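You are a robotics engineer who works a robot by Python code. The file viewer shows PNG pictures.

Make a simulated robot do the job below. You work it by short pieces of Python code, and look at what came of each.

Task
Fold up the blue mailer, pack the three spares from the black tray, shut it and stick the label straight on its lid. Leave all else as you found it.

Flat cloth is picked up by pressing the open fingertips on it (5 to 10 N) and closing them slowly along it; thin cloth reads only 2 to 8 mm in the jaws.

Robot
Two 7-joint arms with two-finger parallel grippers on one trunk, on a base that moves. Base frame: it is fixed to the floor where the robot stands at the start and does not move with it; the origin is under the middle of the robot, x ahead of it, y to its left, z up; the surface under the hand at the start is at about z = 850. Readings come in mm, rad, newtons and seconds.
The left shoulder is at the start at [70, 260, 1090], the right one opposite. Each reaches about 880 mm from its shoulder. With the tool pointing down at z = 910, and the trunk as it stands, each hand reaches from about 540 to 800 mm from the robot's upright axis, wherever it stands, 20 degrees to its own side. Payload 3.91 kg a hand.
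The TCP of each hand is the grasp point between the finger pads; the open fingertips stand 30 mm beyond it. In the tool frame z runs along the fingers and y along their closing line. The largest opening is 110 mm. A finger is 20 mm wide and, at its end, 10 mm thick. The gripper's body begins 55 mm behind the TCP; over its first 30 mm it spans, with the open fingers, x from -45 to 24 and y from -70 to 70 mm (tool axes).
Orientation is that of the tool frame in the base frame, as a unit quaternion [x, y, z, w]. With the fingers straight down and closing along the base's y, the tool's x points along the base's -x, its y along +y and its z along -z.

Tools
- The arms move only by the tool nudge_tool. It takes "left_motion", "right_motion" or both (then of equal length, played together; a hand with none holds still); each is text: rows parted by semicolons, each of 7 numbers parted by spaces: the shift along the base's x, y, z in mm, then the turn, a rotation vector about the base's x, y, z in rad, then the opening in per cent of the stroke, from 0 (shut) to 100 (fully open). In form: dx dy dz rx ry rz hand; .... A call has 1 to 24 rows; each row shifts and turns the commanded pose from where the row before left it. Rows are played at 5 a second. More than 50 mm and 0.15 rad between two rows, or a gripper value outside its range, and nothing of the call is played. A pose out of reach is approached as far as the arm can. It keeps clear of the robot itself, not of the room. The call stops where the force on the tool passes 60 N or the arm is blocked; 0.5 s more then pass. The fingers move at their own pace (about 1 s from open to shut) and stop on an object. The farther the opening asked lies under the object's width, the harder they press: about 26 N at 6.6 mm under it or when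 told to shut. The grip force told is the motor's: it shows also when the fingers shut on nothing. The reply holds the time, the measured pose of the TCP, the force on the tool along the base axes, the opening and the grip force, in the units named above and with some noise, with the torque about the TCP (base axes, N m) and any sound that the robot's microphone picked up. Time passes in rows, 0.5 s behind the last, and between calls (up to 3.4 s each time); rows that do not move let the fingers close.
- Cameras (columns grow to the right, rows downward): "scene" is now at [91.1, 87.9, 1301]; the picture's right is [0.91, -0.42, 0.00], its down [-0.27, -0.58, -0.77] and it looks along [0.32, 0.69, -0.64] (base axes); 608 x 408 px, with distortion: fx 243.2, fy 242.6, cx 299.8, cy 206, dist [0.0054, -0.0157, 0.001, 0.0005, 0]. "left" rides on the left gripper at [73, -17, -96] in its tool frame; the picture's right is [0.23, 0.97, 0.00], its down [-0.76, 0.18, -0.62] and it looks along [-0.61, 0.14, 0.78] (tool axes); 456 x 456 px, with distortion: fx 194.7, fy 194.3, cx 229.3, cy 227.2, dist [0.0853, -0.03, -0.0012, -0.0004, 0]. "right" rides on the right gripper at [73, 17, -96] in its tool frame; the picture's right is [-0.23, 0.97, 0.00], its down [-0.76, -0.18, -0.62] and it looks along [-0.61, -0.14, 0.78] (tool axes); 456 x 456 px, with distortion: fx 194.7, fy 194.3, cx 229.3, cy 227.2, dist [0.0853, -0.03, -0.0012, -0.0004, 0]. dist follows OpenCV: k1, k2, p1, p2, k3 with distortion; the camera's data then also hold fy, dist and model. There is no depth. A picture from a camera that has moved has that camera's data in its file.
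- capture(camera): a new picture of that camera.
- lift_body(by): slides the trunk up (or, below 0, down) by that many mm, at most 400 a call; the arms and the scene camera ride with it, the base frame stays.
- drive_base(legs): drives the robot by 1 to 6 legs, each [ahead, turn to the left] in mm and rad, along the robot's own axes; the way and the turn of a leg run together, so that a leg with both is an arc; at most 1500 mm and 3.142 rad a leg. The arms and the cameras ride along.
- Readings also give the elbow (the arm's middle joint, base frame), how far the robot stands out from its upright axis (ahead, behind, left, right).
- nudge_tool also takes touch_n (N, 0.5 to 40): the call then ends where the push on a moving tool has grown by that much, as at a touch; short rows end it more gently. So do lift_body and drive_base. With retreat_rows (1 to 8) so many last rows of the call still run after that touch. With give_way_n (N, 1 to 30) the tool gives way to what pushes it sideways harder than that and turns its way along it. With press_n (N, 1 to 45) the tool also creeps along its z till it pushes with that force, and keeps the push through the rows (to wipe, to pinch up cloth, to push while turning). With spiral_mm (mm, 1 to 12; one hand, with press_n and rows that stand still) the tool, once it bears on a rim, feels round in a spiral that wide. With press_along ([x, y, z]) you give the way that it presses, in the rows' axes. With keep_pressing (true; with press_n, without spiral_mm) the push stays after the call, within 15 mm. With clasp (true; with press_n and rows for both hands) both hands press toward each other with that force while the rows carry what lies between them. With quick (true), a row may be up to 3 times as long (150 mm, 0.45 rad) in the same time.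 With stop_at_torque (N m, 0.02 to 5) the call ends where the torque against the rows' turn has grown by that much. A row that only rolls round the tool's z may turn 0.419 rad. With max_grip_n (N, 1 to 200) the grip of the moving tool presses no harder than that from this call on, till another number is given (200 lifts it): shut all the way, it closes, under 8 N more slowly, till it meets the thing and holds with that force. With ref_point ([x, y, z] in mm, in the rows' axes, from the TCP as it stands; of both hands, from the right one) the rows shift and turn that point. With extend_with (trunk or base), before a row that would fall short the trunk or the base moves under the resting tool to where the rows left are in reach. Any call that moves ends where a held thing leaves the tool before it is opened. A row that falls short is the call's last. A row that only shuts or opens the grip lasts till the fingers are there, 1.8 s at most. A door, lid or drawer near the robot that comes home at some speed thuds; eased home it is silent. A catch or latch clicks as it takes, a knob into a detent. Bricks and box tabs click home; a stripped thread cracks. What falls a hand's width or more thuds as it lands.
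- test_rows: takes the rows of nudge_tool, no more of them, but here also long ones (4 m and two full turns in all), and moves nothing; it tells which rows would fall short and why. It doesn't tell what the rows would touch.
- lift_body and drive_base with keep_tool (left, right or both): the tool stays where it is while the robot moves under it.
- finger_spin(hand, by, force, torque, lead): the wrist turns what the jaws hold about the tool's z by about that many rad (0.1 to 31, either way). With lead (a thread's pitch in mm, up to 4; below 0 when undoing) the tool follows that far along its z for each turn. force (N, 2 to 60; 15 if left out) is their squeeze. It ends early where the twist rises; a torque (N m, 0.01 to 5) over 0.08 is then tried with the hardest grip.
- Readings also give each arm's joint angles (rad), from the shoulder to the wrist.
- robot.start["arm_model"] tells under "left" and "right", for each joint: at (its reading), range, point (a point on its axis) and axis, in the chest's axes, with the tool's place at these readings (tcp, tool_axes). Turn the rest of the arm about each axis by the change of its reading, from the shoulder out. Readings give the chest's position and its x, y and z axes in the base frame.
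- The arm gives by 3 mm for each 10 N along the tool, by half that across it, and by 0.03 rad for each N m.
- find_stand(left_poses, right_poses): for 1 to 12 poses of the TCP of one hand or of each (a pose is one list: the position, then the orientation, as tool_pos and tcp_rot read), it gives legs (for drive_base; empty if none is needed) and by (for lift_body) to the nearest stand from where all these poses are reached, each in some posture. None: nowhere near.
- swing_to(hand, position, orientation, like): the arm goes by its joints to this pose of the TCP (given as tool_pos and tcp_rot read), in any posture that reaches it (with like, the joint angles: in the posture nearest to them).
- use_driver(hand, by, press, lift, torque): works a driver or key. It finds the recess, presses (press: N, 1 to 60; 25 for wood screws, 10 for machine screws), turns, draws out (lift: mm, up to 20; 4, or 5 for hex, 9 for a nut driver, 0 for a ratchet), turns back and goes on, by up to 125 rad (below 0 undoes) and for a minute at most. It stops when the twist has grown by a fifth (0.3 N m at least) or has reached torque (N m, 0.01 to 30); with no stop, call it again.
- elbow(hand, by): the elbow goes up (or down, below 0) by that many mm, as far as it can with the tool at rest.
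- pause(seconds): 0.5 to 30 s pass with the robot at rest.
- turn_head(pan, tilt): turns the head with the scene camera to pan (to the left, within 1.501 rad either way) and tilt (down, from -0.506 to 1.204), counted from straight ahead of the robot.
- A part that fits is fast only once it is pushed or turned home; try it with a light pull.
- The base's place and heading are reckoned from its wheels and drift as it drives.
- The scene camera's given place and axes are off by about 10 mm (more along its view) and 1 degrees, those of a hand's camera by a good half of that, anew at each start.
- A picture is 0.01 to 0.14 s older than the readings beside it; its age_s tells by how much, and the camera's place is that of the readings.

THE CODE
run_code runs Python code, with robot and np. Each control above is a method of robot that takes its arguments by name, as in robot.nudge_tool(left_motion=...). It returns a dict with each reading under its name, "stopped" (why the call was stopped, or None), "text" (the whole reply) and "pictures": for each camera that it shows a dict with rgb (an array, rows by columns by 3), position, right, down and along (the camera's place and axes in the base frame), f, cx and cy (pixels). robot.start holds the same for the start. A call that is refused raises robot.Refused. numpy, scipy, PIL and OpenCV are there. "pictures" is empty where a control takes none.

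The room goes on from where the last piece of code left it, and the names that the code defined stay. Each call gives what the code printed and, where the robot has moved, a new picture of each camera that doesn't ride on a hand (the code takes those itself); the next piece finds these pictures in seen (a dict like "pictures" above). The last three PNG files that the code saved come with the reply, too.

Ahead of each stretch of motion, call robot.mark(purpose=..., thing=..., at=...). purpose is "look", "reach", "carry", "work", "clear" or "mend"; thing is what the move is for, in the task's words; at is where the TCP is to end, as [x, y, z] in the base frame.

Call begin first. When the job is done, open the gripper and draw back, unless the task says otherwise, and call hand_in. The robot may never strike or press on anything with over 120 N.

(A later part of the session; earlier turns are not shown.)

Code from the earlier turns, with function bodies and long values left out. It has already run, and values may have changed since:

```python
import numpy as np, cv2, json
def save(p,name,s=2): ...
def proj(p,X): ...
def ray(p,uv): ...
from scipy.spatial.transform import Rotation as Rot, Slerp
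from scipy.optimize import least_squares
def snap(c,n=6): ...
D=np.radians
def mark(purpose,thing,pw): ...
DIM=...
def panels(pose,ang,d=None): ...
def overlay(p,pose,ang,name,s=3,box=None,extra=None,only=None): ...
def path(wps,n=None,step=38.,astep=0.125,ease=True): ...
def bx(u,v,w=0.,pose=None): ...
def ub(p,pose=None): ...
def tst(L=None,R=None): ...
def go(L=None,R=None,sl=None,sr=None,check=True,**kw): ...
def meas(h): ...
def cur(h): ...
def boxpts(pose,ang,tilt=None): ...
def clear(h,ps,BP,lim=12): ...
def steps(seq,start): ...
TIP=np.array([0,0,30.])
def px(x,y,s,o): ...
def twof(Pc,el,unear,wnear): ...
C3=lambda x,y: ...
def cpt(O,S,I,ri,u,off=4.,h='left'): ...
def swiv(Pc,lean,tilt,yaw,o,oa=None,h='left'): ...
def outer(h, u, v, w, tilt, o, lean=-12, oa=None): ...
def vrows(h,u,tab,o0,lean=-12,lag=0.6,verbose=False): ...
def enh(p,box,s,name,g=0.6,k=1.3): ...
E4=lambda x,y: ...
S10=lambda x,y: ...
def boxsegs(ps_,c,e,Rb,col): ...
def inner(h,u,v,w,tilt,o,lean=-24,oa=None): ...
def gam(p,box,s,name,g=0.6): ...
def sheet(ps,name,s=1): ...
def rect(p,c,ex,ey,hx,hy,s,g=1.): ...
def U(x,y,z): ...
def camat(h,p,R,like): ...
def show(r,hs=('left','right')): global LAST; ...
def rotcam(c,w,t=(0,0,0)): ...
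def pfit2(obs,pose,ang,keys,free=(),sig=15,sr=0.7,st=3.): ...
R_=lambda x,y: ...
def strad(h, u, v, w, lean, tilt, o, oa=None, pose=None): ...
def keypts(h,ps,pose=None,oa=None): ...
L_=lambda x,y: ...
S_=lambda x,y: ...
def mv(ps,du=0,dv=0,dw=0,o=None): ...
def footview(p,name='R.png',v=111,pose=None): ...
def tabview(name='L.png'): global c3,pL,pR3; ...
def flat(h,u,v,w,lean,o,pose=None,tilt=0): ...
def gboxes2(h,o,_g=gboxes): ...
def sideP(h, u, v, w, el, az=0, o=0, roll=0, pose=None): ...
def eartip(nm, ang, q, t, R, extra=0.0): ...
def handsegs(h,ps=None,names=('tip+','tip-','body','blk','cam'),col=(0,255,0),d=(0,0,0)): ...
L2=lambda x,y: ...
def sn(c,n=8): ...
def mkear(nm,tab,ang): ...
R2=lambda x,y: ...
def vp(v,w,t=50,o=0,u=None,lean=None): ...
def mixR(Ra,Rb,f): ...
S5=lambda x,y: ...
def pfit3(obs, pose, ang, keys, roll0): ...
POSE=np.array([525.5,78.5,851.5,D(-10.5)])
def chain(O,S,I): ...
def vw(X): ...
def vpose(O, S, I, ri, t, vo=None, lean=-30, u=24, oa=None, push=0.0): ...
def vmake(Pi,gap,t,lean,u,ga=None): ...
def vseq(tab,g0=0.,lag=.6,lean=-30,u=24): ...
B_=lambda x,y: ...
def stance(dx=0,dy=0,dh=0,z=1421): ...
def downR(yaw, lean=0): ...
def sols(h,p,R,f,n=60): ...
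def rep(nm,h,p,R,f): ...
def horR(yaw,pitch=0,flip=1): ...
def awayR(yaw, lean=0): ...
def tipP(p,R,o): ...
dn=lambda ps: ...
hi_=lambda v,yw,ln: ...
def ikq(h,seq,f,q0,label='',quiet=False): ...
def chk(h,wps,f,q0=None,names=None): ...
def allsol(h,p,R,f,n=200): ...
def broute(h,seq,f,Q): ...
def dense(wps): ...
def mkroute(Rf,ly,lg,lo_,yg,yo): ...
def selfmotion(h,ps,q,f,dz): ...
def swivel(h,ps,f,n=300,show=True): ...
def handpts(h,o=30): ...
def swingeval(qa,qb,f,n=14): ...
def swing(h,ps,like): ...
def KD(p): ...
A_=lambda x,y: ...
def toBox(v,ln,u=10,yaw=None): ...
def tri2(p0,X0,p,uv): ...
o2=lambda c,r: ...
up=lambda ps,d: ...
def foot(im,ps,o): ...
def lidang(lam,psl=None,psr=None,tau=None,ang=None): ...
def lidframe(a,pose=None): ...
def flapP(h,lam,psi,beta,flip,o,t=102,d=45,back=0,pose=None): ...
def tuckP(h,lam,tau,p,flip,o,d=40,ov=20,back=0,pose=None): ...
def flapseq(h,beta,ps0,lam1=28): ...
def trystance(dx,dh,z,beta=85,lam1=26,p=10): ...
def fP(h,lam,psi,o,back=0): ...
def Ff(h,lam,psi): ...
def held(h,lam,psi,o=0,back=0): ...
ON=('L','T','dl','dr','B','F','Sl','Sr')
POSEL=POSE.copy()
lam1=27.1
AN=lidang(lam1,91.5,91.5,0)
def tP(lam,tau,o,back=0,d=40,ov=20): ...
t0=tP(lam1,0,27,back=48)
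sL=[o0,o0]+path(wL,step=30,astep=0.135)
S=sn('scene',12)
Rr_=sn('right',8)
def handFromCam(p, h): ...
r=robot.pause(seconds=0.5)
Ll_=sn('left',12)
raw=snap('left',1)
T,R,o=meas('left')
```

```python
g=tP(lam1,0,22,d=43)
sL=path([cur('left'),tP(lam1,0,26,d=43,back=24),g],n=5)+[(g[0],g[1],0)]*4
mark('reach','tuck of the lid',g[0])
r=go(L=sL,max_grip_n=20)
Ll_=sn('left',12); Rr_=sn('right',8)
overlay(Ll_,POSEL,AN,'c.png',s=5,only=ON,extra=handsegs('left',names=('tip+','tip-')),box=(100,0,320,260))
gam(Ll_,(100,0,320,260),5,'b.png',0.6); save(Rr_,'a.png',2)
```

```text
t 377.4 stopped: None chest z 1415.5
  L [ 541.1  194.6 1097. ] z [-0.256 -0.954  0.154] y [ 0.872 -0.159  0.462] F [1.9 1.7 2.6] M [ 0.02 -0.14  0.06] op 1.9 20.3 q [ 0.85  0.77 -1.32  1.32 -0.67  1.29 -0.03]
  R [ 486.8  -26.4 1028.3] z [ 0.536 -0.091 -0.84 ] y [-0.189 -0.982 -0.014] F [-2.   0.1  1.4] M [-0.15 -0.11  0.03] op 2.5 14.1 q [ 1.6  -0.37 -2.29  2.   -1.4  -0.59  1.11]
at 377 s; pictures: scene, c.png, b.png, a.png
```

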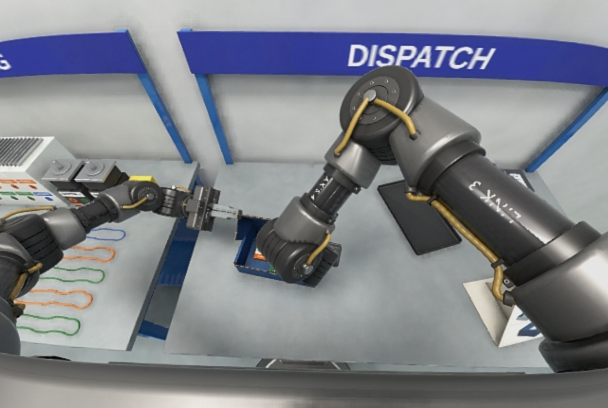

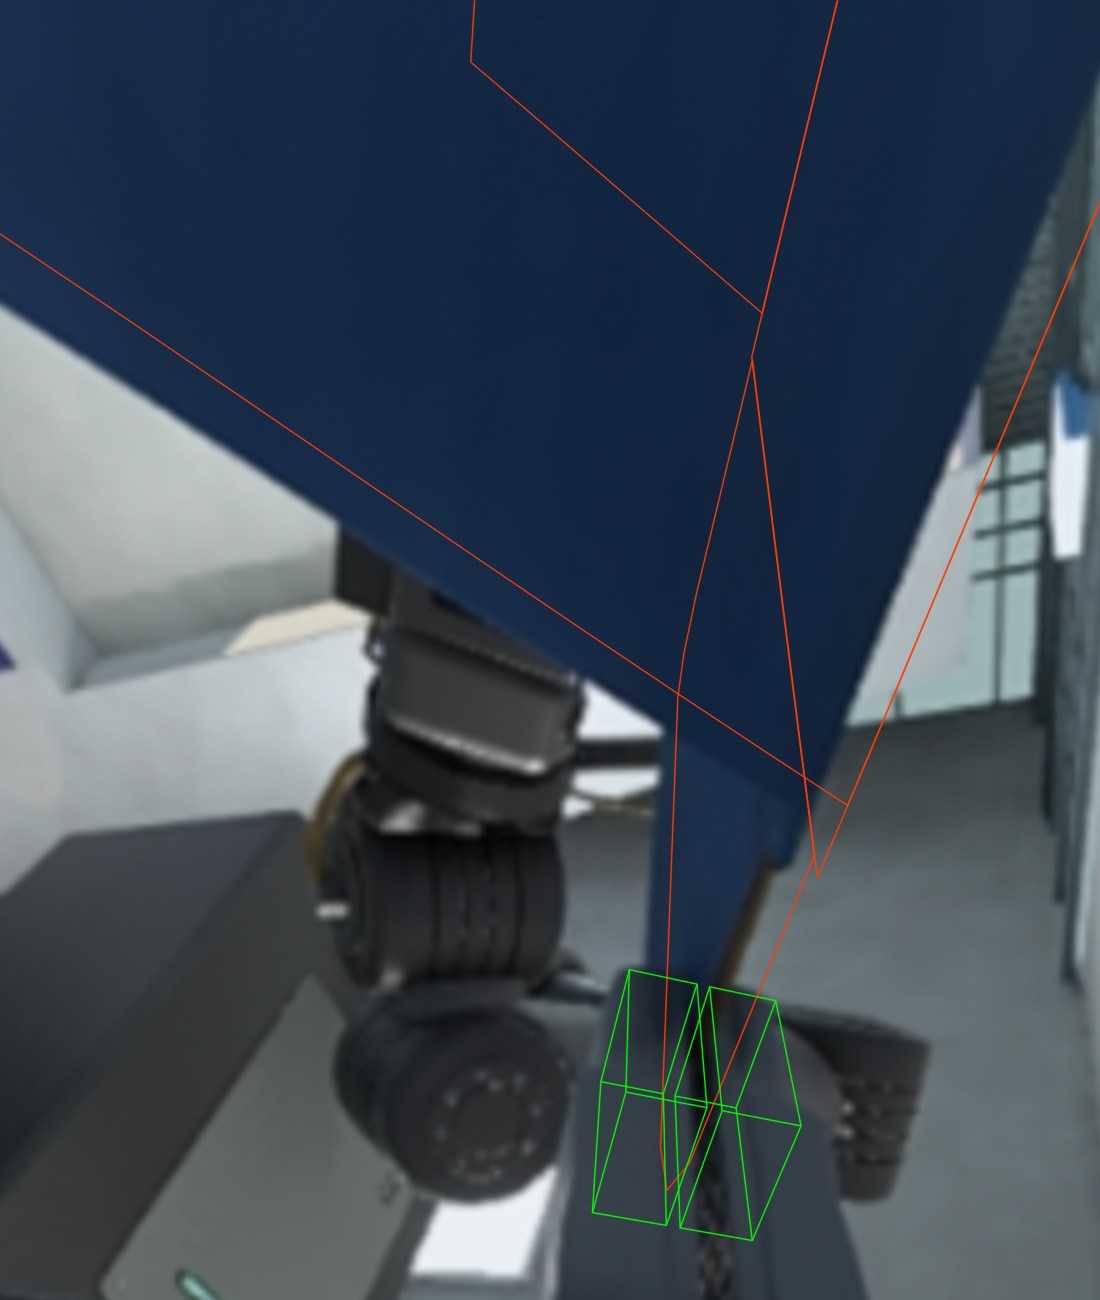

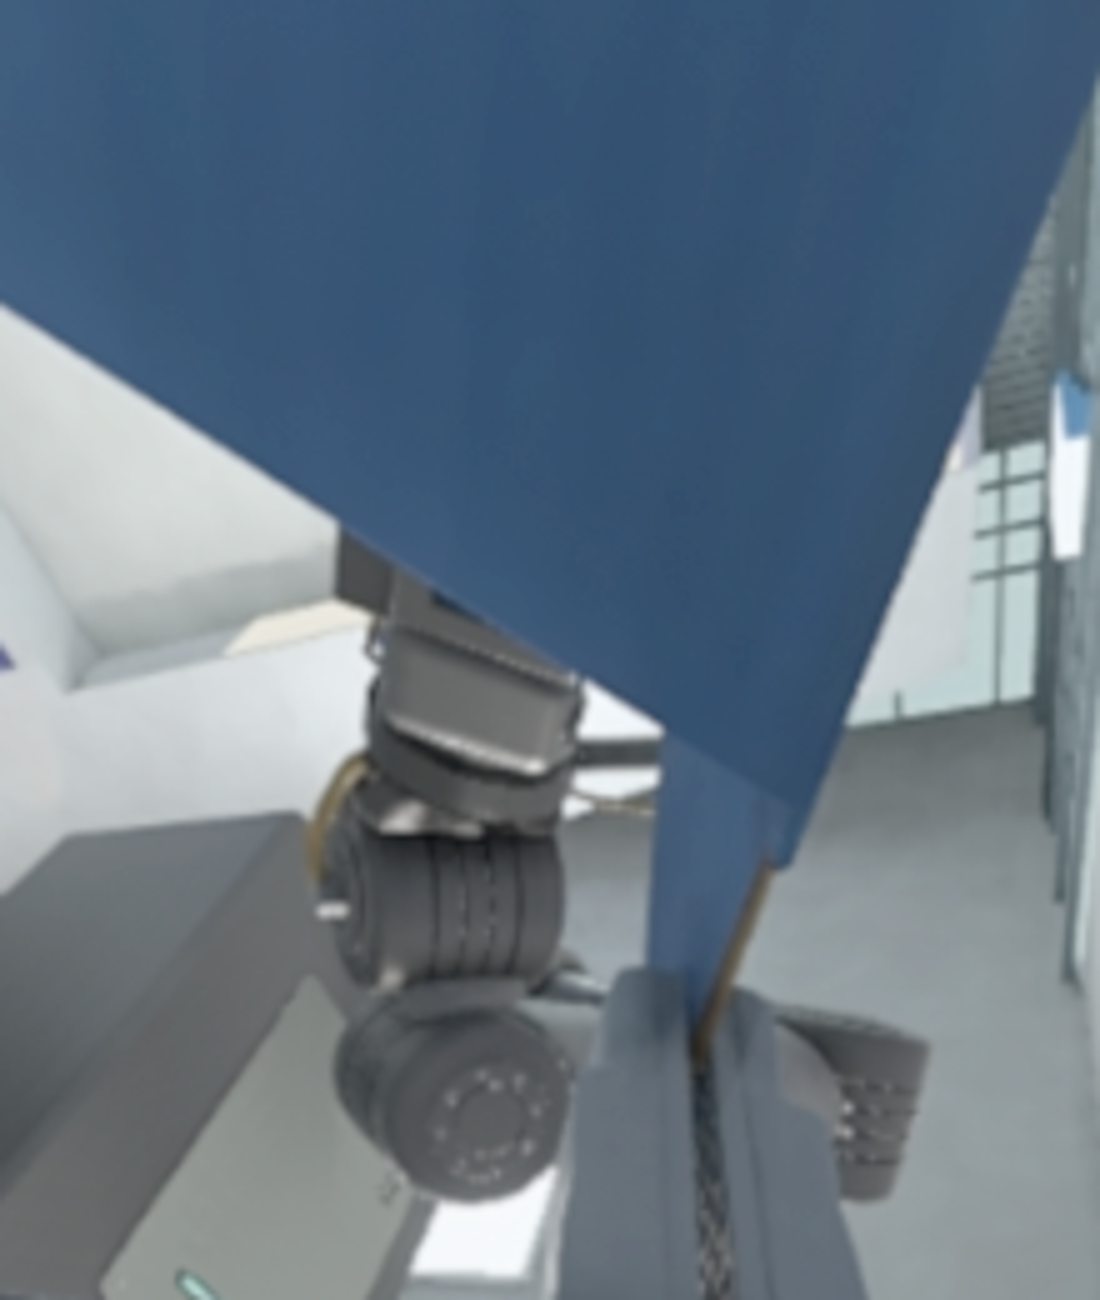

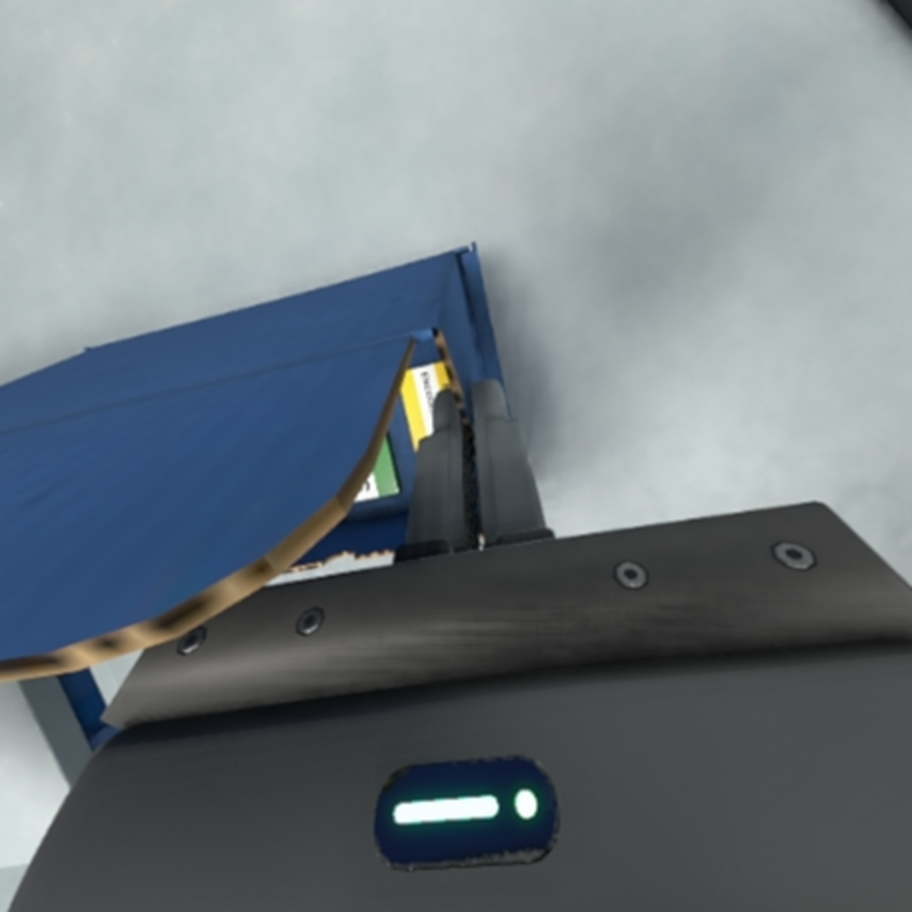

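```python
T,R,o=meas('left'); H,er_,ev_,en_=lidframe(AN,POSEL)
def onplane(p,uv,X0,n):
    d=ray(p,uv)[0]; return p['position']+d*((X0-p['position'])@n)/(d@n)
def lidc(X): return np.array([(X-H)@er_,(X-H)@ev_,(X-H)@en_])
for nm,uv,v in (('crease',px(770,865,5,(100,0)),104),('flap top',px(800,812,5,(100,0)),109.5),('flap edge',px(2,303,5,(100,0)),113),('edge at finger',px(702,1060,5,(100,0)),104)):
    X=onplane(Ll_,uv,H+v*ev_,ev_); print(nm,lidc(X).round(1),'tool',((X-T)@R).round(1))
print('tip',lidc(T+R@TIP).round(1),'TCP',lidc(T).round(1),'axes',(np.c_[er_,ev_,en_].T@R).round(3))
cR=cur('right'); BP=boxpts(POSE,AN)
o0=(cR[0],cR[1],16); off=(cR[0]-34*cR[1][:,2]-8*ev_,cR[1],20)
for lean,yaw in ((32,79.5),(32,60),(20,60),(40,79.5)):
    wait=tipP(bx(-75,-150,125),awayR(yaw,lean),0)
    midR=tipP(bx(-45,-160,185),mixR(cR[1],wait[1],.35),12)
    print(lean,yaw); q=chk('right',[o0,off,midR,wait],LAST)
```

```text
crease [152.  104.    3.9] tool [39.7 -2.4  2.3]
flap top [142.9 109.5   4.4] tool [47.8 -2.9 -4.7]
flap edge [121.5 113.   64.6] tool [ 67.8 -63.2 -11.9]
edge at finger [180.3 104.    3.4] tool [11.9 -1.7  7.2]
tip [196.   83.6   1.8] TCP [190.8 113.2   1.8] axes [[-0.985  0.007  0.173]
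 [-0.173  0.002 -0.985]
 [-0.008 -1.    -0.001]]
32 79.5
  0        q [ 1.66 -0.37 -2.24  2.12 -1.44 -0.54  1.21] err 5.2 margin 0.03(j2) dq 0.12 stand 466 elbow [ 493.  -99. 1428.]
  1        q [ 1.64 -0.24 -2.36  2.42 -1.41 -0.97  0.86] err 1.9 margin 0.03(j2) dq 0.13 stand 412 elbow [ 513. -150. 1418.]
  2        q [ 1.13  0.59 -1.82  2.19 -0.7  -0.58 -1.75] err 0.0 margin 0.10(j4) dq 0.47 stand 192 elbow [ 447. -445. 1269.]
32 60
  0        q [ 1.66 -0.37 -2.24  2.12 -1.44 -0.54  1.21] err 5.2 margin 0.03(j2) dq 0.12 stand 466 elbow [ 493.  -99. 1428.]
  1        q [ 1.66 -0.33 -2.39  2.41 -1.44 -0.9   1.08] err 2.4 margin 0.03(j2) dq 0.10 stand 419 elbow [ 500. -115. 1425.]
  2        q [ 1.13  0.53 -1.89  2.26 -0.7  -0.89 -1.37] err 0.0 margin 0.06(j5) dq 0.51 stand 192 elbow [ 455. -424. 1261.]
20 60
  0        q [ 1.66 -0.37 -2.24  2.12 -1.44 -0.54  1.21] err 5.2 margin 0.03(j2) dq 0.12 stand 466 elbow [ 493.  -99. 1428.]
  1        q [ 1.67 -0.23 -2.28  2.37 -1.37 -0.79  0.86] err 0.0 margin 0.03(j5) dq 0.13 stand 423 elbow [ 513. -150. 1430.]
  2        q [ 1.4   0.26 -2.08  2.22 -0.91 -0.71 -0.87] err 0.0 margin 0.14(j5) dq 0.28 stand 311 elbow [ 514. -332. 1337.]
40 79.5
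  0        q [ 1.66 -0.37 -2.24  2.12 -1.44 -0.54  1.21] err 5.2 margin 0.03(j2) dq 0.12 stand 466 elbow [ 493.  -99. 1428.]
  1        q [ 1.65 -0.34 -2.47  2.44 -1.44 -1.07  1.06] err 3.2 margin 0.03(j2) dq 0.11 stand 407 elbow [ 500. -114. 1418.]
  2        q [ 0.84  0.71 -1.5   2.17 -0.69 -0.53 -2.03] err 0.0 margin 0.07(j5) dq 0.75 stand 140 elbow [ 379. -483. 1212.]
at 377 s; pictures: none, as the robot has not moved
```

```python
H,er_,ev_,en_=lidframe(AN,POSE)
tipR=cR[0]+cR[1]@TIP
Rt=lambda deg,ax:Rot.from_rotvec(np.array(ax)*D(deg)).as_matrix()
sg=np.sign((Rt(10,en_)@er_)@(-ev_))
o0=(cR[0],cR[1],22)
off=tipP(tipR+29*er_-4*ev_+2*en_,Rt(sg*13,en_)@cR[1],24)
for lean,yaw in ((26,66),(30,70),(24,60)):
    wait=tipP(bx(-72,-148,128),awayR(yaw,lean),0)
    midR=tipP(H+142*er_-150*ev_+46*en_,mixR(off[1],wait[1],.4),14)
    print(lean,yaw); q=chk('right',[o0,off,midR,wait],LAST)
wait=tipP(bx(-72,-148,128),awayR(66,26),0); midR=tipP(H+142*er_-150*ev_+46*en_,mixR(off[1],wait[1],.4),14)
sR=[o0,o0]+path([o0,off,midR,wait],step=26,astep=0.125)
print(len(sR),steps(sR,cR))
for b in sR: print(ub(b[0]+b[1]@TIP).round(0),clear('right',b,BP,lim=16))
print(tst(R=sR))
print('cam',ub(wait[0]+wait[1]@np.array([73,17,-96.])))
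```

```text
26 66
  0        q [ 1.64 -0.31 -2.31  2.23 -1.39 -0.85  1.26] err 0.0 margin 0.07(j2) dq 0.14 stand 456 elbow [ 503. -122. 1418.]
  1        q [ 1.57  0.13 -2.19  2.36 -1.08 -1.    0.17] err 0.0 margin 0.12(j5) dq 0.28 stand 386 elbow [ 528. -281. 1397.]
  2        q [ 1.33  0.4  -2.04  2.23 -0.75 -0.74 -1.22] err 0.0 margin 0.17(j4) dq 0.28 stand 266 elbow [ 495. -381. 1318.]
30 70
  0        q [ 1.64 -0.31 -2.31  2.23 -1.39 -0.85  1.26] err 0.0 margin 0.07(j2) dq 0.14 stand 456 elbow [ 503. -122. 1418.]
  1        q [ 1.53  0.18 -2.17  2.36 -1.04 -1.05  0.05] err 0.0 margin 0.11(j5) dq 0.35 stand 366 elbow [ 525. -302. 1383.]
  2        q [ 1.25  0.51 -1.97  2.23 -0.66 -0.71 -1.48] err 0.0 margin 0.16(j4) dq 0.34 stand 227 elbow [ 473. -418. 1295.]
24 60
  0        q [ 1.64 -0.31 -2.31  2.23 -1.39 -0.85  1.26] err 0.0 margin 0.07(j2) dq 0.14 stand 456 elbow [ 503. -122. 1418.]
  1        q [ 1.59  0.07 -2.21  2.35 -1.11 -0.97  0.29] err 0.0 margin 0.13(j5) dq 0.30 stand 402 elbow [ 529. -261. 1406.]
  2        q [ 1.38  0.32 -2.09  2.24 -0.82 -0.77 -0.98] err 0.0 margin 0.17(j4) dq 0.27 stand 293 elbow [ 507. -353. 1330.]
17 (np.float64(15.63243927765707), 0.10916398304433861)
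[  -9. -112.  151.] table 147(tip+) tip-/dr:5 fing-/dr:7 tip+/dr:15
[  -9. -112.  151.] table 147(tip+) tip-/dr:5 fing-/dr:7 tip+/dr:15
[ -14. -112.  159.] table 154(tip+) tip-/dr:4 fing-/dr:14
[ -22. -115.  172.] table 165(tip+) tip-/dr:4
[ -25. -118.  177.] table 169(tip+) tip-/dr:7
[ -26. -127.  179.] table 171(tip+) tip-/dr:12
[ -27. -137.  181.] table 174(tip+) 
[ -27. -146.  182.] table 175(tip+) 
[ -29. -150.  182.] table 176(tip+) 
[ -33. -150.  181.] table 176(tip+) 
[ -38. -150.  177.] table 172(tip+) 
[ -43. -150.  172.] table 167(tip+) 
[ -49. -150.  164.] table 160(tip+) 
[ -55. -150.  154.] table 150(tip+) 
[ -63. -149.  143.] table 140(tip+) 
[ -69. -148.  133.] table 130(tip+) 
[ -72. -148.  128.] table 125(tip+) 
every row is in reach
cam [ -53.047 -141.878  273.249]
at 377 s; pictures: scene
```

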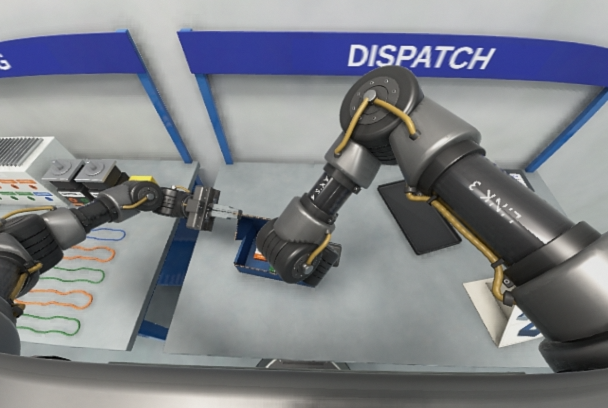

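```python
POSEL[2]=851.5+2.0
def Tf(B,lam,tau,pose=None):
    a=dict(AN); a['B']=B; a=lidang(lam,ang=a); H,er_,ev_,en_=lidframe(a,POSEL if pose is None else pose)
    et=np.cos(D(tau))*er_+np.sin(D(tau))*en_
    return H+DIM['ll']*er_,np.c_[et,ev_,np.cross(et,ev_)]
O,A=Tf(90.8,27.9,0); T,R,o=meas('left'); GT=(A.T@(T-O),A.T@R); print(GT[0].round(1),GT[1].round(3))
def tH(B,lam,tau,o=0,back=0):
    O,A=Tf(B,lam,tau); R=A@GT[1]; return (O+A@GT[0]-back*R[:,2],R,o)
off=tipP(tipR+33*er_-4*ev_+2*en_,Rt(sg*13,en_)@cR[1],24)
wait=tipP(bx(-80,-150,128),awayR(68,28),0); midR=tipP(H+144*er_-152*ev_+46*en_,mixR(off[1],wait[1],.4),14)
sR=[o0,o0]+path([o0,off,midR,wait],step=28,astep=0.135)
n=17; v=np.ones(n); v[0]=.5; v[-1]=.45; v[-2]=.85; f_=np.cumsum(v)/v.sum()
cL=cur('left')
sL=[cL]*7+[tH(90.8-4.5*f,27.9+20*f,99*f) for f in f_]
sR=sR+[sR[-1]]*(len(sL)-len(sR))
print(len(sL),len(sR),steps(sL,cL),steps(sR,cR))
ikq('left',sL+[tH(85.5,l,100) for l in (55,62,69)],LAST,LAST['left_joint angles'],'L')
for i in range(6,24,2):
    f=0 if i<7 else f_[i-7]; a=dict(AN); a['B']=90.8-4.5*f; a=lidang(27.9+20*f,88,88,99*f,ang=a); B_=boxpts(POSE,a)
    print(i,clear('right',sR[i],B_,lim=16),'|',clear('left',(sL[i][0],sL[i][1],3),boxpts(POSEL,a),lim=12))
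print(tst(L=sL,R=sR))
```

```text
[ 39.2 113.2   0.1] [[-0.985 -0.007  0.173]
 [-0.173  0.002 -0.985]
 [ 0.006 -1.    -0.003]]
24 24 (np.float64(8.125421235735713), 0.13145201328311806) (np.float64(17.962925585408335), 0.11119413437419226)
  L        q [ 0.97  0.72 -2.12  1.24  0.27  1.09 -2.12] err 0.0 margin 0.45(j3) dq 0.13  elbow [ 388.  490. 1231.]
6 table 176(tip+)  | table 129(cam) tip+/T:-0 tip-/T:0 fing+/T:5 fing-/T:5
8 table 178(tip+)  | table 128(cam) tip+/T:0 tip-/T:0 fing+/T:6 fing-/T:6
10 table 174(tip+)  | table 132(cam) tip+/T:0 tip-/T:0 fing+/T:6 fing-/T:6
12 table 160(tip+)  | table 141(cam) tip+/T:0 tip-/T:0 fing+/T:6 fing-/T:6
14 table 140(tip+)  | table 139(body) tip+/T:0 tip-/T:0 fing+/T:6 fing-/T:6
16 table 125(tip+)  | table 127(body) tip+/T:0 tip-/T:0 fing+/T:6 fing-/T:6
18 table 125(tip+)  | table 113(body) tip+/T:0 tip-/T:0 fing+/T:6 fing-/T:6 fing-/dl:10
20 table 125(tip+)  | table 105(body) tip+/T:0 tip-/T:0 fing-/dl:3 fing+/T:6 fing-/T:6 tip-/dl:7
22 table 125(tip+)  | table 102(body) tip+/T:0 tip-/T:0 fing-/dl:1 tip-/dl:1 fing+/T:6 fing-/T:6
every row is in reach
at 377 s; pictures: scene
```

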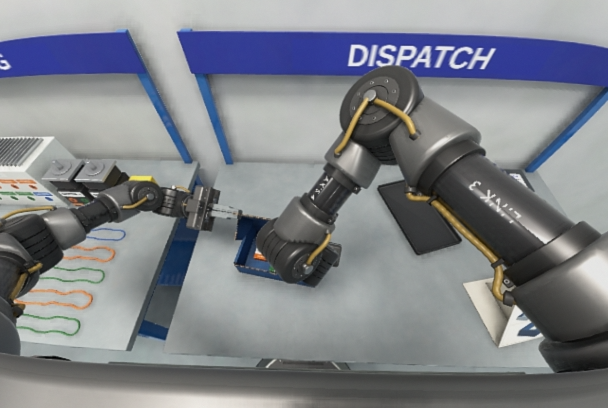

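```python
mark('work','tuck of the lid',sL[-1][0])
r=go(L=sL,R=sR)
AN['B']=86.3; AN=lidang(47.9,88,88,99)
S=sn('scene',12); Rr_=sn('right',10); Ll_=sn('left',10)
overlay(S,POSE,AN,'a.png',s=5,box=(170,150,390,310),only=ON); overlay(Rr_,POSE,AN,'b.png',s=3,only=ON,box=(60,0,456,300)); overlay(Ll_,POSEL,AN,'c.png',s=3,only=ON,box=(60,0,456,300))
```

```text
t 383.0 stopped: None chest z 1417.3
  L [504.7 201.7 999.2] z [-0.275 -0.951 -0.144] y [-0.815  0.151  0.559] F [-1.1 -0.6  2.3] M [ 0.12  0.08 -0.01] op 2.4 19.7 q [ 1.06  0.76 -2.05  1.34  0.08  1.12 -1.79]
  R [ 421.5  -67.4 1006.8] z [ 0.179  0.436 -0.882] y [ 0.925 -0.379  0.   ] F [ 0.3 -0.2 -0.2] M [ 0.02  0.03 -0.02] op 0.0 0.0 q [ 1.25  0.46 -1.98  2.25 -0.74 -0.76 -1.34]
at 383 s; pictures: scene, a.png, b.png, c.png
```

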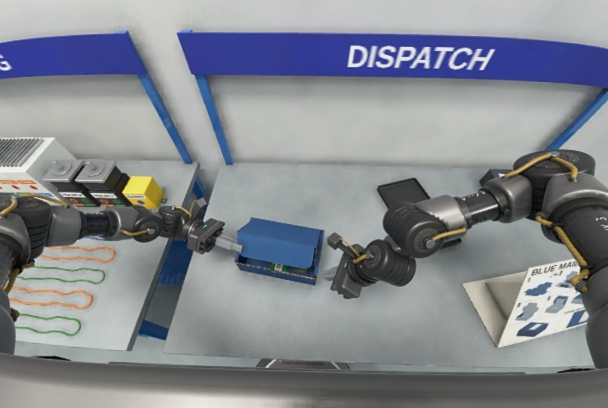

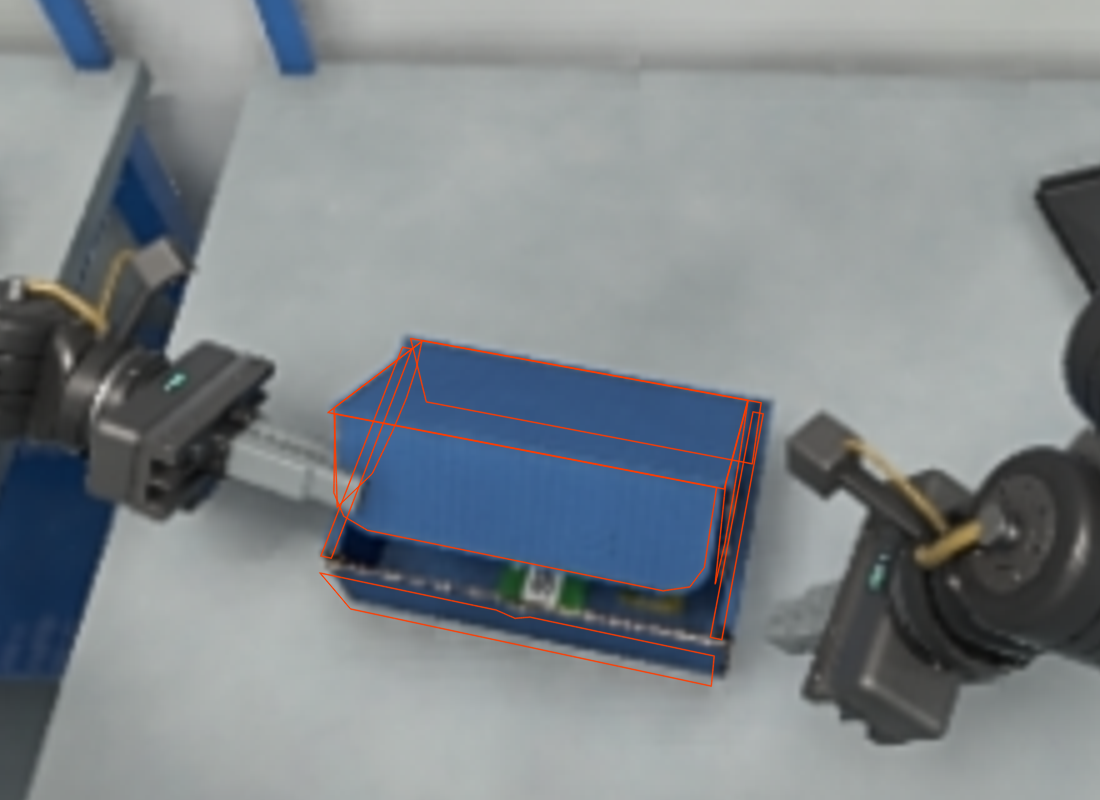

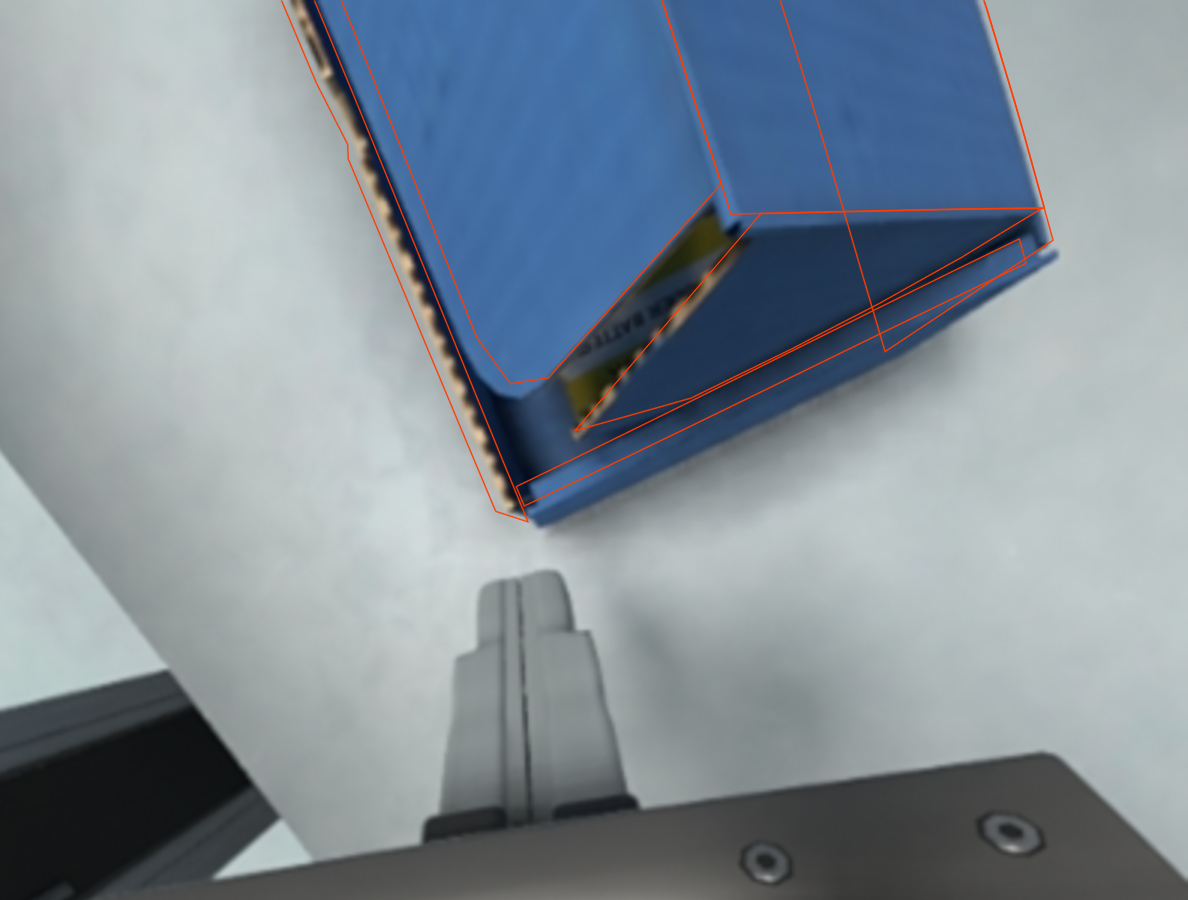

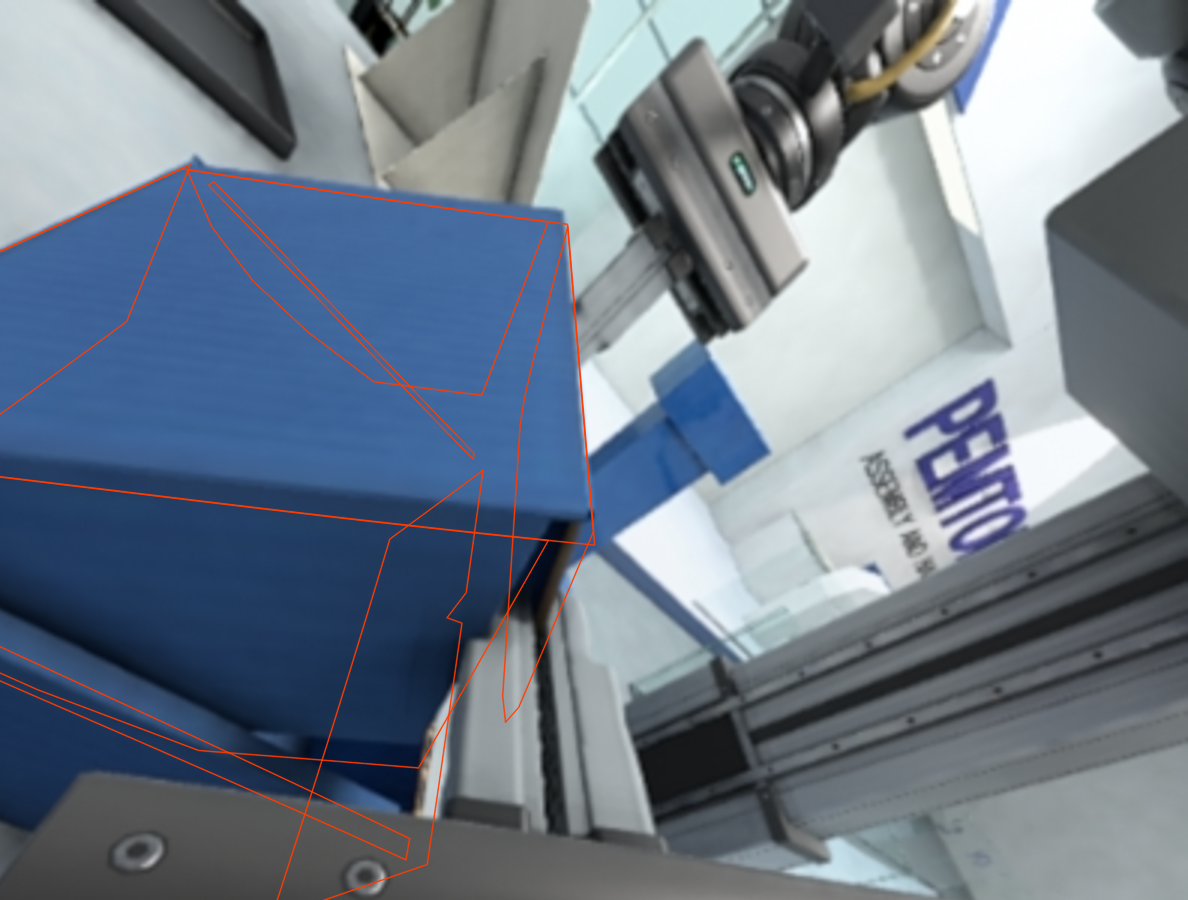

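```python
def lfit(obs,pose,ang,keys,free=(),sig=10,sr=0.6,st=2.5):
    x0=np.r_[pose[0],pose[1],np.degrees(pose[3]),[ang.get(k,0.) for k in keys],np.zeros(6*len(free))]; nk=len(keys)
    sg=np.r_[30,30,15,[sig]*nk,np.tile([sr]*3+[st]*3,len(free))]
    def un(x):
        cs={id(c):rotcam(c,x[3+nk+6*i:6+nk+6*i],x[6+nk+6*i:9+nk+6*i]) for i,c in enumerate(free)}
        return np.array([x[0],x[1],pose[2],D(x[2])]),{**ang,**dict(zip(keys,x[3:3+nk]))},cs
    def res(x):
        p_,a_,cs=un(x); Pn=panels(p_,a_); out=[]
        for c,pix,pn,A_,B_ in obs:
            c=cs.get(id(c),c); M=Pn[pn][0]; a=(M@np.r_[A_,1])[:3]
            if B_ is None: out+=list(2*(proj(c,a)[0]-pix))
            else:
                b=(M@np.r_[B_,1])[:3]; n=np.cross(a-c['position'],b-c['position']); n/=np.linalg.norm(n); out.append(2*c['f']*(ray(c,pix)[0]@n))
        return np.r_[out,(x-x0)/sg]
    s=least_squares(res,x0,loss='soft_l1'); p_,a_,cs=un(s.x)
    print('lfit',p_[:3].round(1),'shift',ub(p_[:3],pose).round(1),'yaw %.2f'%s.x[2],{k:round(float(a_[k]),1) for k in keys},'cam',s.x[3+nk:].round(1),'\nres',(s.fun[:-len(x0)]/2).round(1))
    return p_,a_,[cs[id(c)] for c in free]
print(list(panels(POSE,AN).keys()))
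r3=lambda x,y:px(x,y,3,(60,0)); s5=lambda x,y:px(x,y,5,(170,150))
def ln(c,f,pts,pn,A_,B_): return [(c,f(*p),pn,A_,B_) for p in pts]
TE=((373.1,-84,-1.5),(373.1,84,-1.5)); FT=((-152.7,-100,0),(-152.7,100,0))
obs=ln(Rr_,r3,[(322,0),(390,175),(460,345)],'T',*TE)+ln(Rr_,r3,[(700,207),(565,365)],'T',(310,-104,0),(350,-104,0))+ln(Rr_,r3,[(662,0),(727,215)],'L',(304,-100,-1),(304,100,-1))
obs+=ln(Rr_,r3,[(750,228),(1020,212)],'L',(160,-109,-1),(300,-109,-1))+ln(Rr_,r3,[(975,0),(1036,210)],'L',(152.3,-100,-1),(152.3,100,-1))
obs+=ln(Rr_,r3,[(300,10),(400,255),(470,410),(510,503)],'F',*FT)+ln(Rr_,r3,[(545,528),(900,350)],'base',(-70,-120,-1),(70,-120,-1))
obs+=[(Rr_,r3(1057,255),'base',(77,-119.5,78),None),(Rr_,r3(530,510),'base',(-77,-119.5,78),None)]
obs+=ln(S,s5,[(340,565),(715,641)],'F',*FT)+ln(S,s5,[(360,600),(720,675)],'base',(-78,-100,-1),(-78,100,-1))+ln(S,s5,[(380,533),(650,588)],'T',*TE)+ln(S,s5,[(340,411),(715,485)],'L',(304,-100,-1),(304,100,-1))+ln(S,s5,[(420,339),(750,398)],'L',(152.3,-100,-1),(152.3,100,-1))
obs+=ln(S,s5,[(770,410),(730,635)],'base',(-70,-120.5,79),(70,-120.5,79))+ln(S,s5,[(404,345),(322,555)],'base',(-70,120.5,79),(70,120.5,79))
P2,A3,(S2,)=lfit(obs,POSE,AN,('B','F','L','T'),free=(S,))
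def margin(pose,a):
    Pn=panels(pose,a); H_=(Pn['L'][0]@np.array([153.3,0,0,1]))[:3]; tp_=(Pn['T'][0]@np.array([373.1,0,-1.5,1]))[:3]; fw=(Pn['F'][0]@np.array([-152.7,0,1.5,1]))[:3]
    print('hinge',ub(H_,pose).round(1),'tip',ub(tp_,pose).round(1),'wall',ub(fw,pose).round(1),'r tip %.1f r wall %.1f'%(np.linalg.norm(tp_-H_),np.linalg.norm(fw-H_)),'lam %.1f'%(a['L']-90+a['B']))
margin(P2,A3)
overlay(Rr_,P2,A3,'b.png',s=4,only=ON,box=(130,0,430,200)); overlay(S2,P2,A3,'a.png',s=8,box=(220,205,340,295),only=ON)
```

```text
['base', 'F', 'B', 'L', 'T', 'eFl', 'eBl', 'dl', 'Ol', 'Sl', 'Il', 'eFr', 'eBr', 'dr', 'Or', 'Sr', 'Ir']
lfit [535.5  77.2 851.5] shift [ 3.1 -1.3  0. ] yaw -10.03 {'B': 91.6, 'F': 86.3, 'L': 45.5, 'T': 99.0} cam [ 0.   0.2  0.3  0.  -0.1  1. ] 
res [ 0.8 -0.2 -0.4  0.7 -0.7  0.9 -0.1 -0.3  0.9  0.  -0.2 -0.1 -1.   0.2  0.4  0.2 -1.3  0.4 -0.9 -0.6  0.6 -0.2  0.1  0.4  0.5  0.  -0.1  0.  -0.5 -0.1 -0.   0.  -0.1  0.1 -0.1]
hinge [74.8 -0.  76.5] tip [-75.3  -0.  121.4] wall [-80.2  -0.   75.8] r tip 156.6 r wall 155.0 lam 47.1
at 383 s; pictures: b.png, a.png
```

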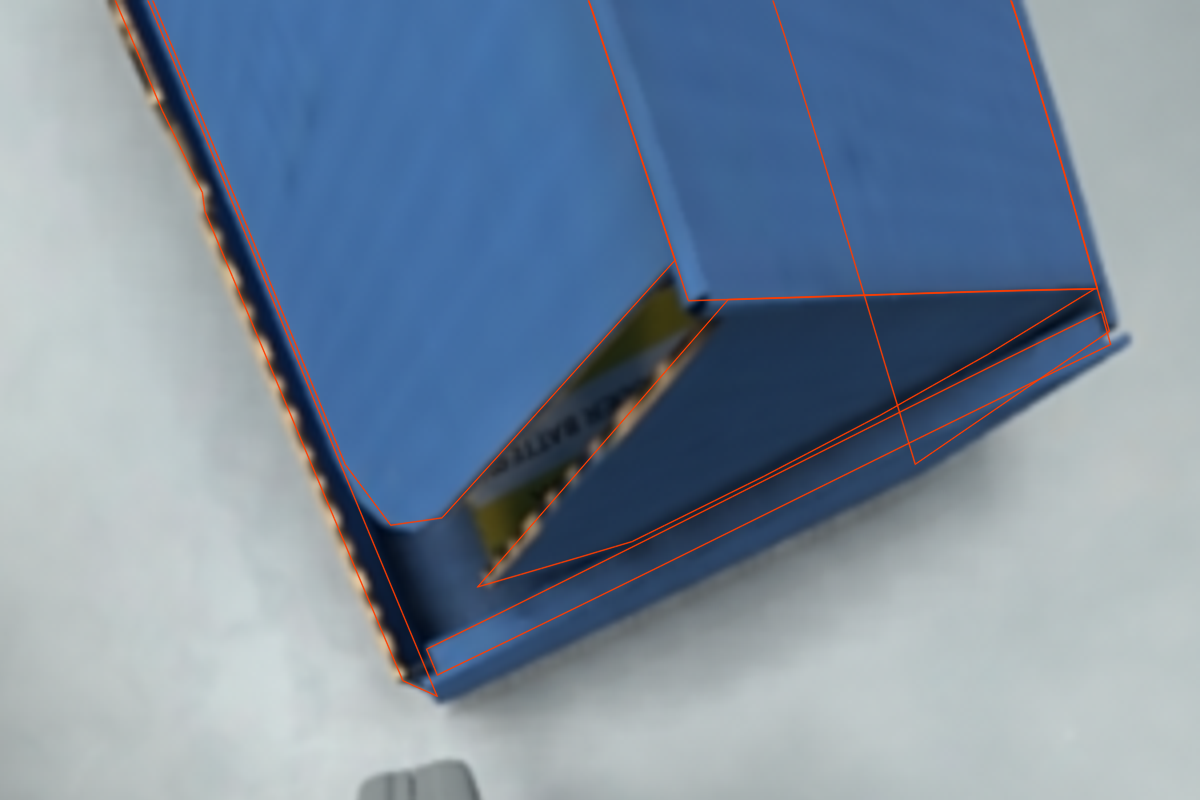

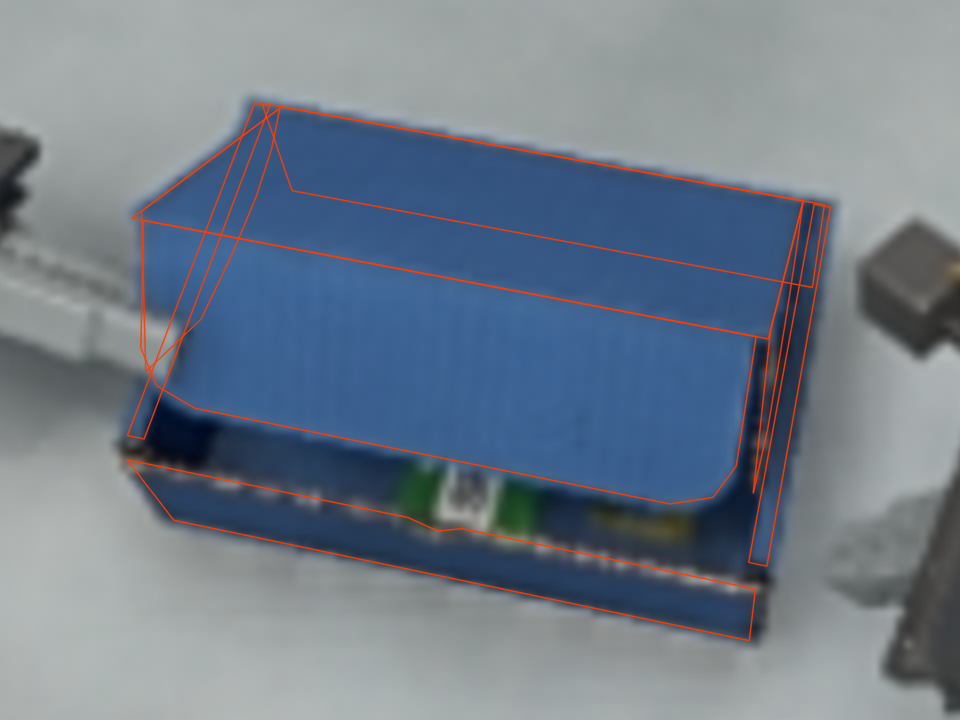

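```python
Ll_=sn('left',16)
gam(Ll_,(180,150,290,285),8,'c.png',0.55)
overlay(Ll_,None,None,'b.png',s=8,box=(180,150,290,285),extra=handsegs('left',names=('tip+','tip-','fing+','fing-')))
```

```text
at 383 s; pictures: c.png, b.png
```

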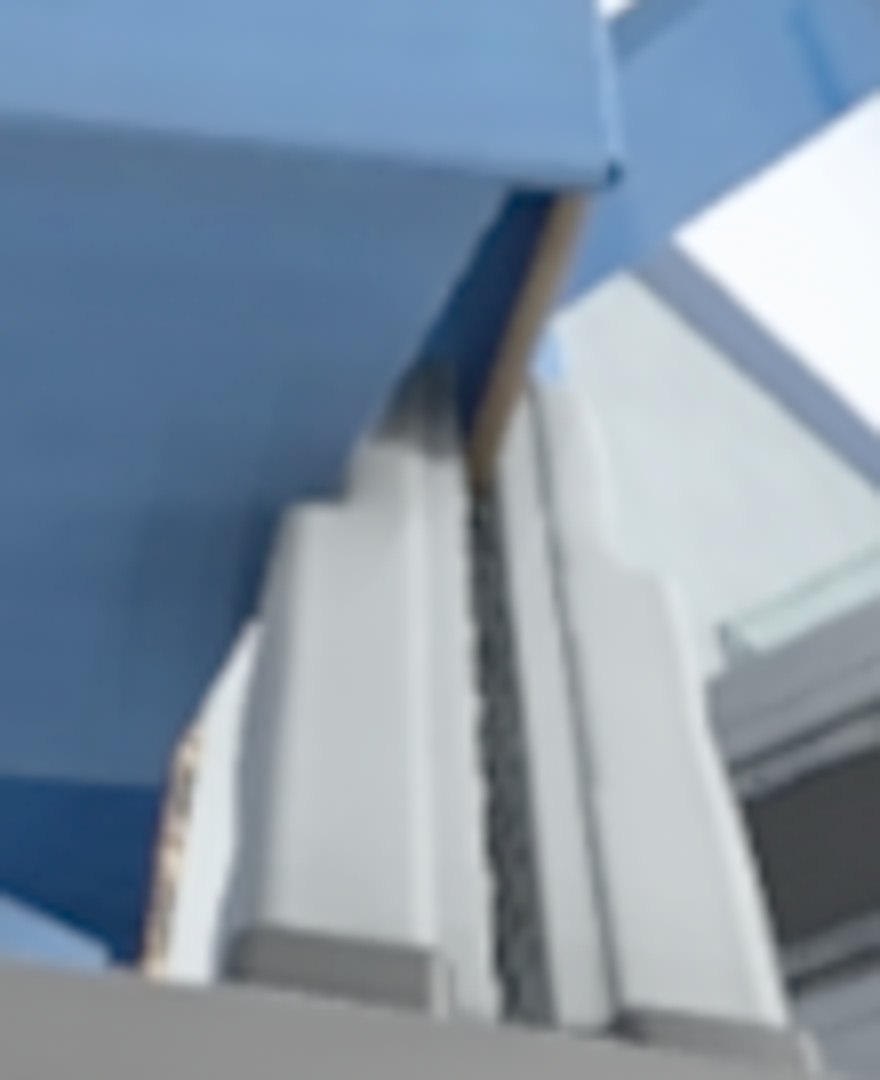

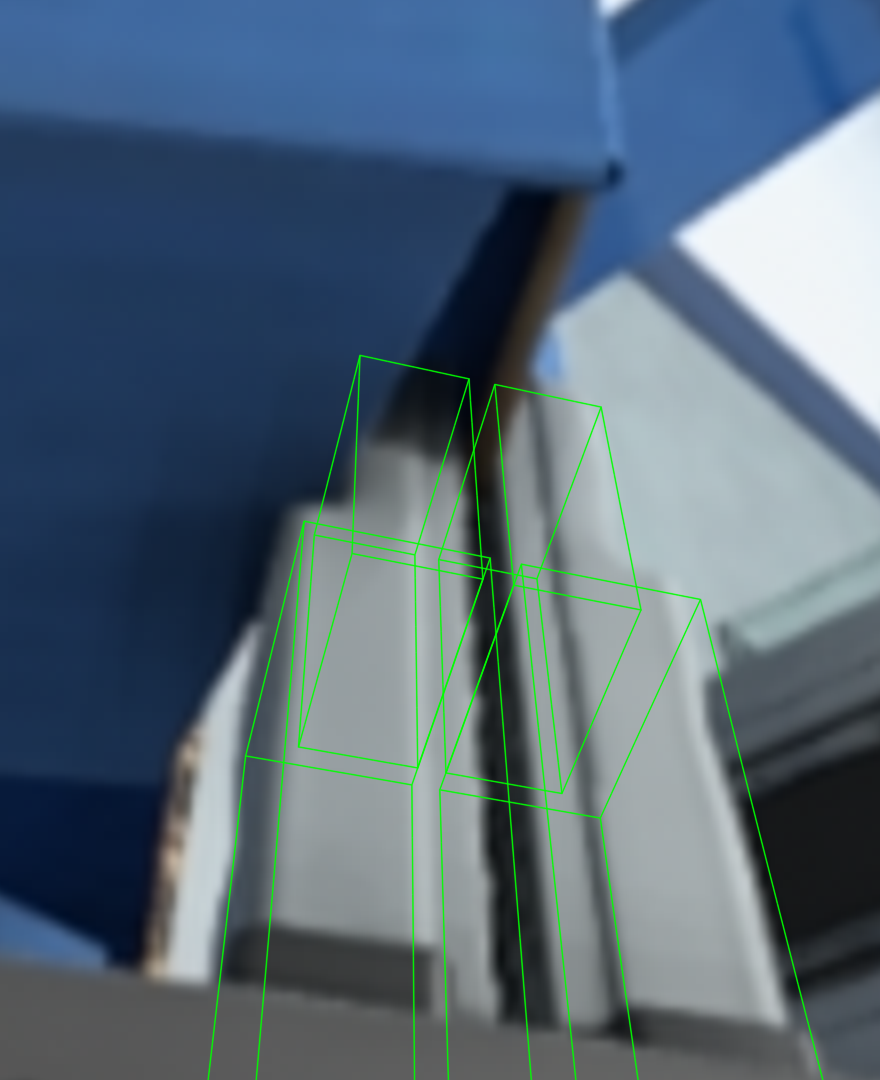

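```python
POSE=P2.copy(); AN=dict(A3)
POSEL=POSE.copy(); POSEL[3]=D(-10.5)
cL=cur('left'); t_=tH(91.6,47.1,99.8); POSEL[:3]+=meas('left')[0]-t_[0]
print('offset',ub(POSEL[:3]).round(1),'rot err',np.degrees(Rot.from_matrix(cL[1]@t_[1].T).as_rotvec()).round(2))
f_=np.array([.2,.45,.7,.9,1])
sL=[tH(91.6-2.5*f,47.1+10.5*f,99.8+3.2*f) for f in f_]
a=dict(AN); a['B']=89.1; a=lidang(57.6,88,88,102.2,ang=a); margin(POSE,a)
mark('work','lid of the mailer',sL[-1][0])
r=go(L=sL); AN=a
S=sn('scene',12); Rr_=sn('right',12); Ll_=sn('left',10)
overlay(Rr_,POSE,AN,'b.png',s=4,only=ON,box=(130,0,430,200)); overlay(S,POSE,AN,'a.png',s=8,box=(220,205,340,295),only=ON); gam(Rr_,(140,0,290,190),6,'c.png',0.7)
```

```text
offset [3.4 3.6 2.1] rot err [-0.    0.35  0.1 ]
hinge [78.1 -0.  76.5] tip [-74.1  -0.   91.7] wall [-80.2  -0.   75.8] r tip 152.9 r wall 158.3 lam 57.6
t 384.3 stopped: None chest z 1417.3
  L [500.5 201.8 971.5] z [-0.235 -0.958 -0.166] y [-0.924  0.167  0.343] F [-0.3  1.2  1.2] M [0.1  0.23 0.03] op 2.4 19.9 q [ 1.03  0.74 -2.1   1.3   0.18  1.09 -2.  ]
  R [ 421.8  -67.2 1006.8] z [ 0.179  0.436 -0.882] y [ 0.925 -0.379  0.   ] F [-1.3 -0.5 -0.3] M [ 0.02 -0.02 -0.01] op 0.0 0.1 q [ 1.25  0.46 -1.98  2.25 -0.74 -0.76 -1.34]
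at 384 s; pictures: scene, b.png, a.png, c.png
```

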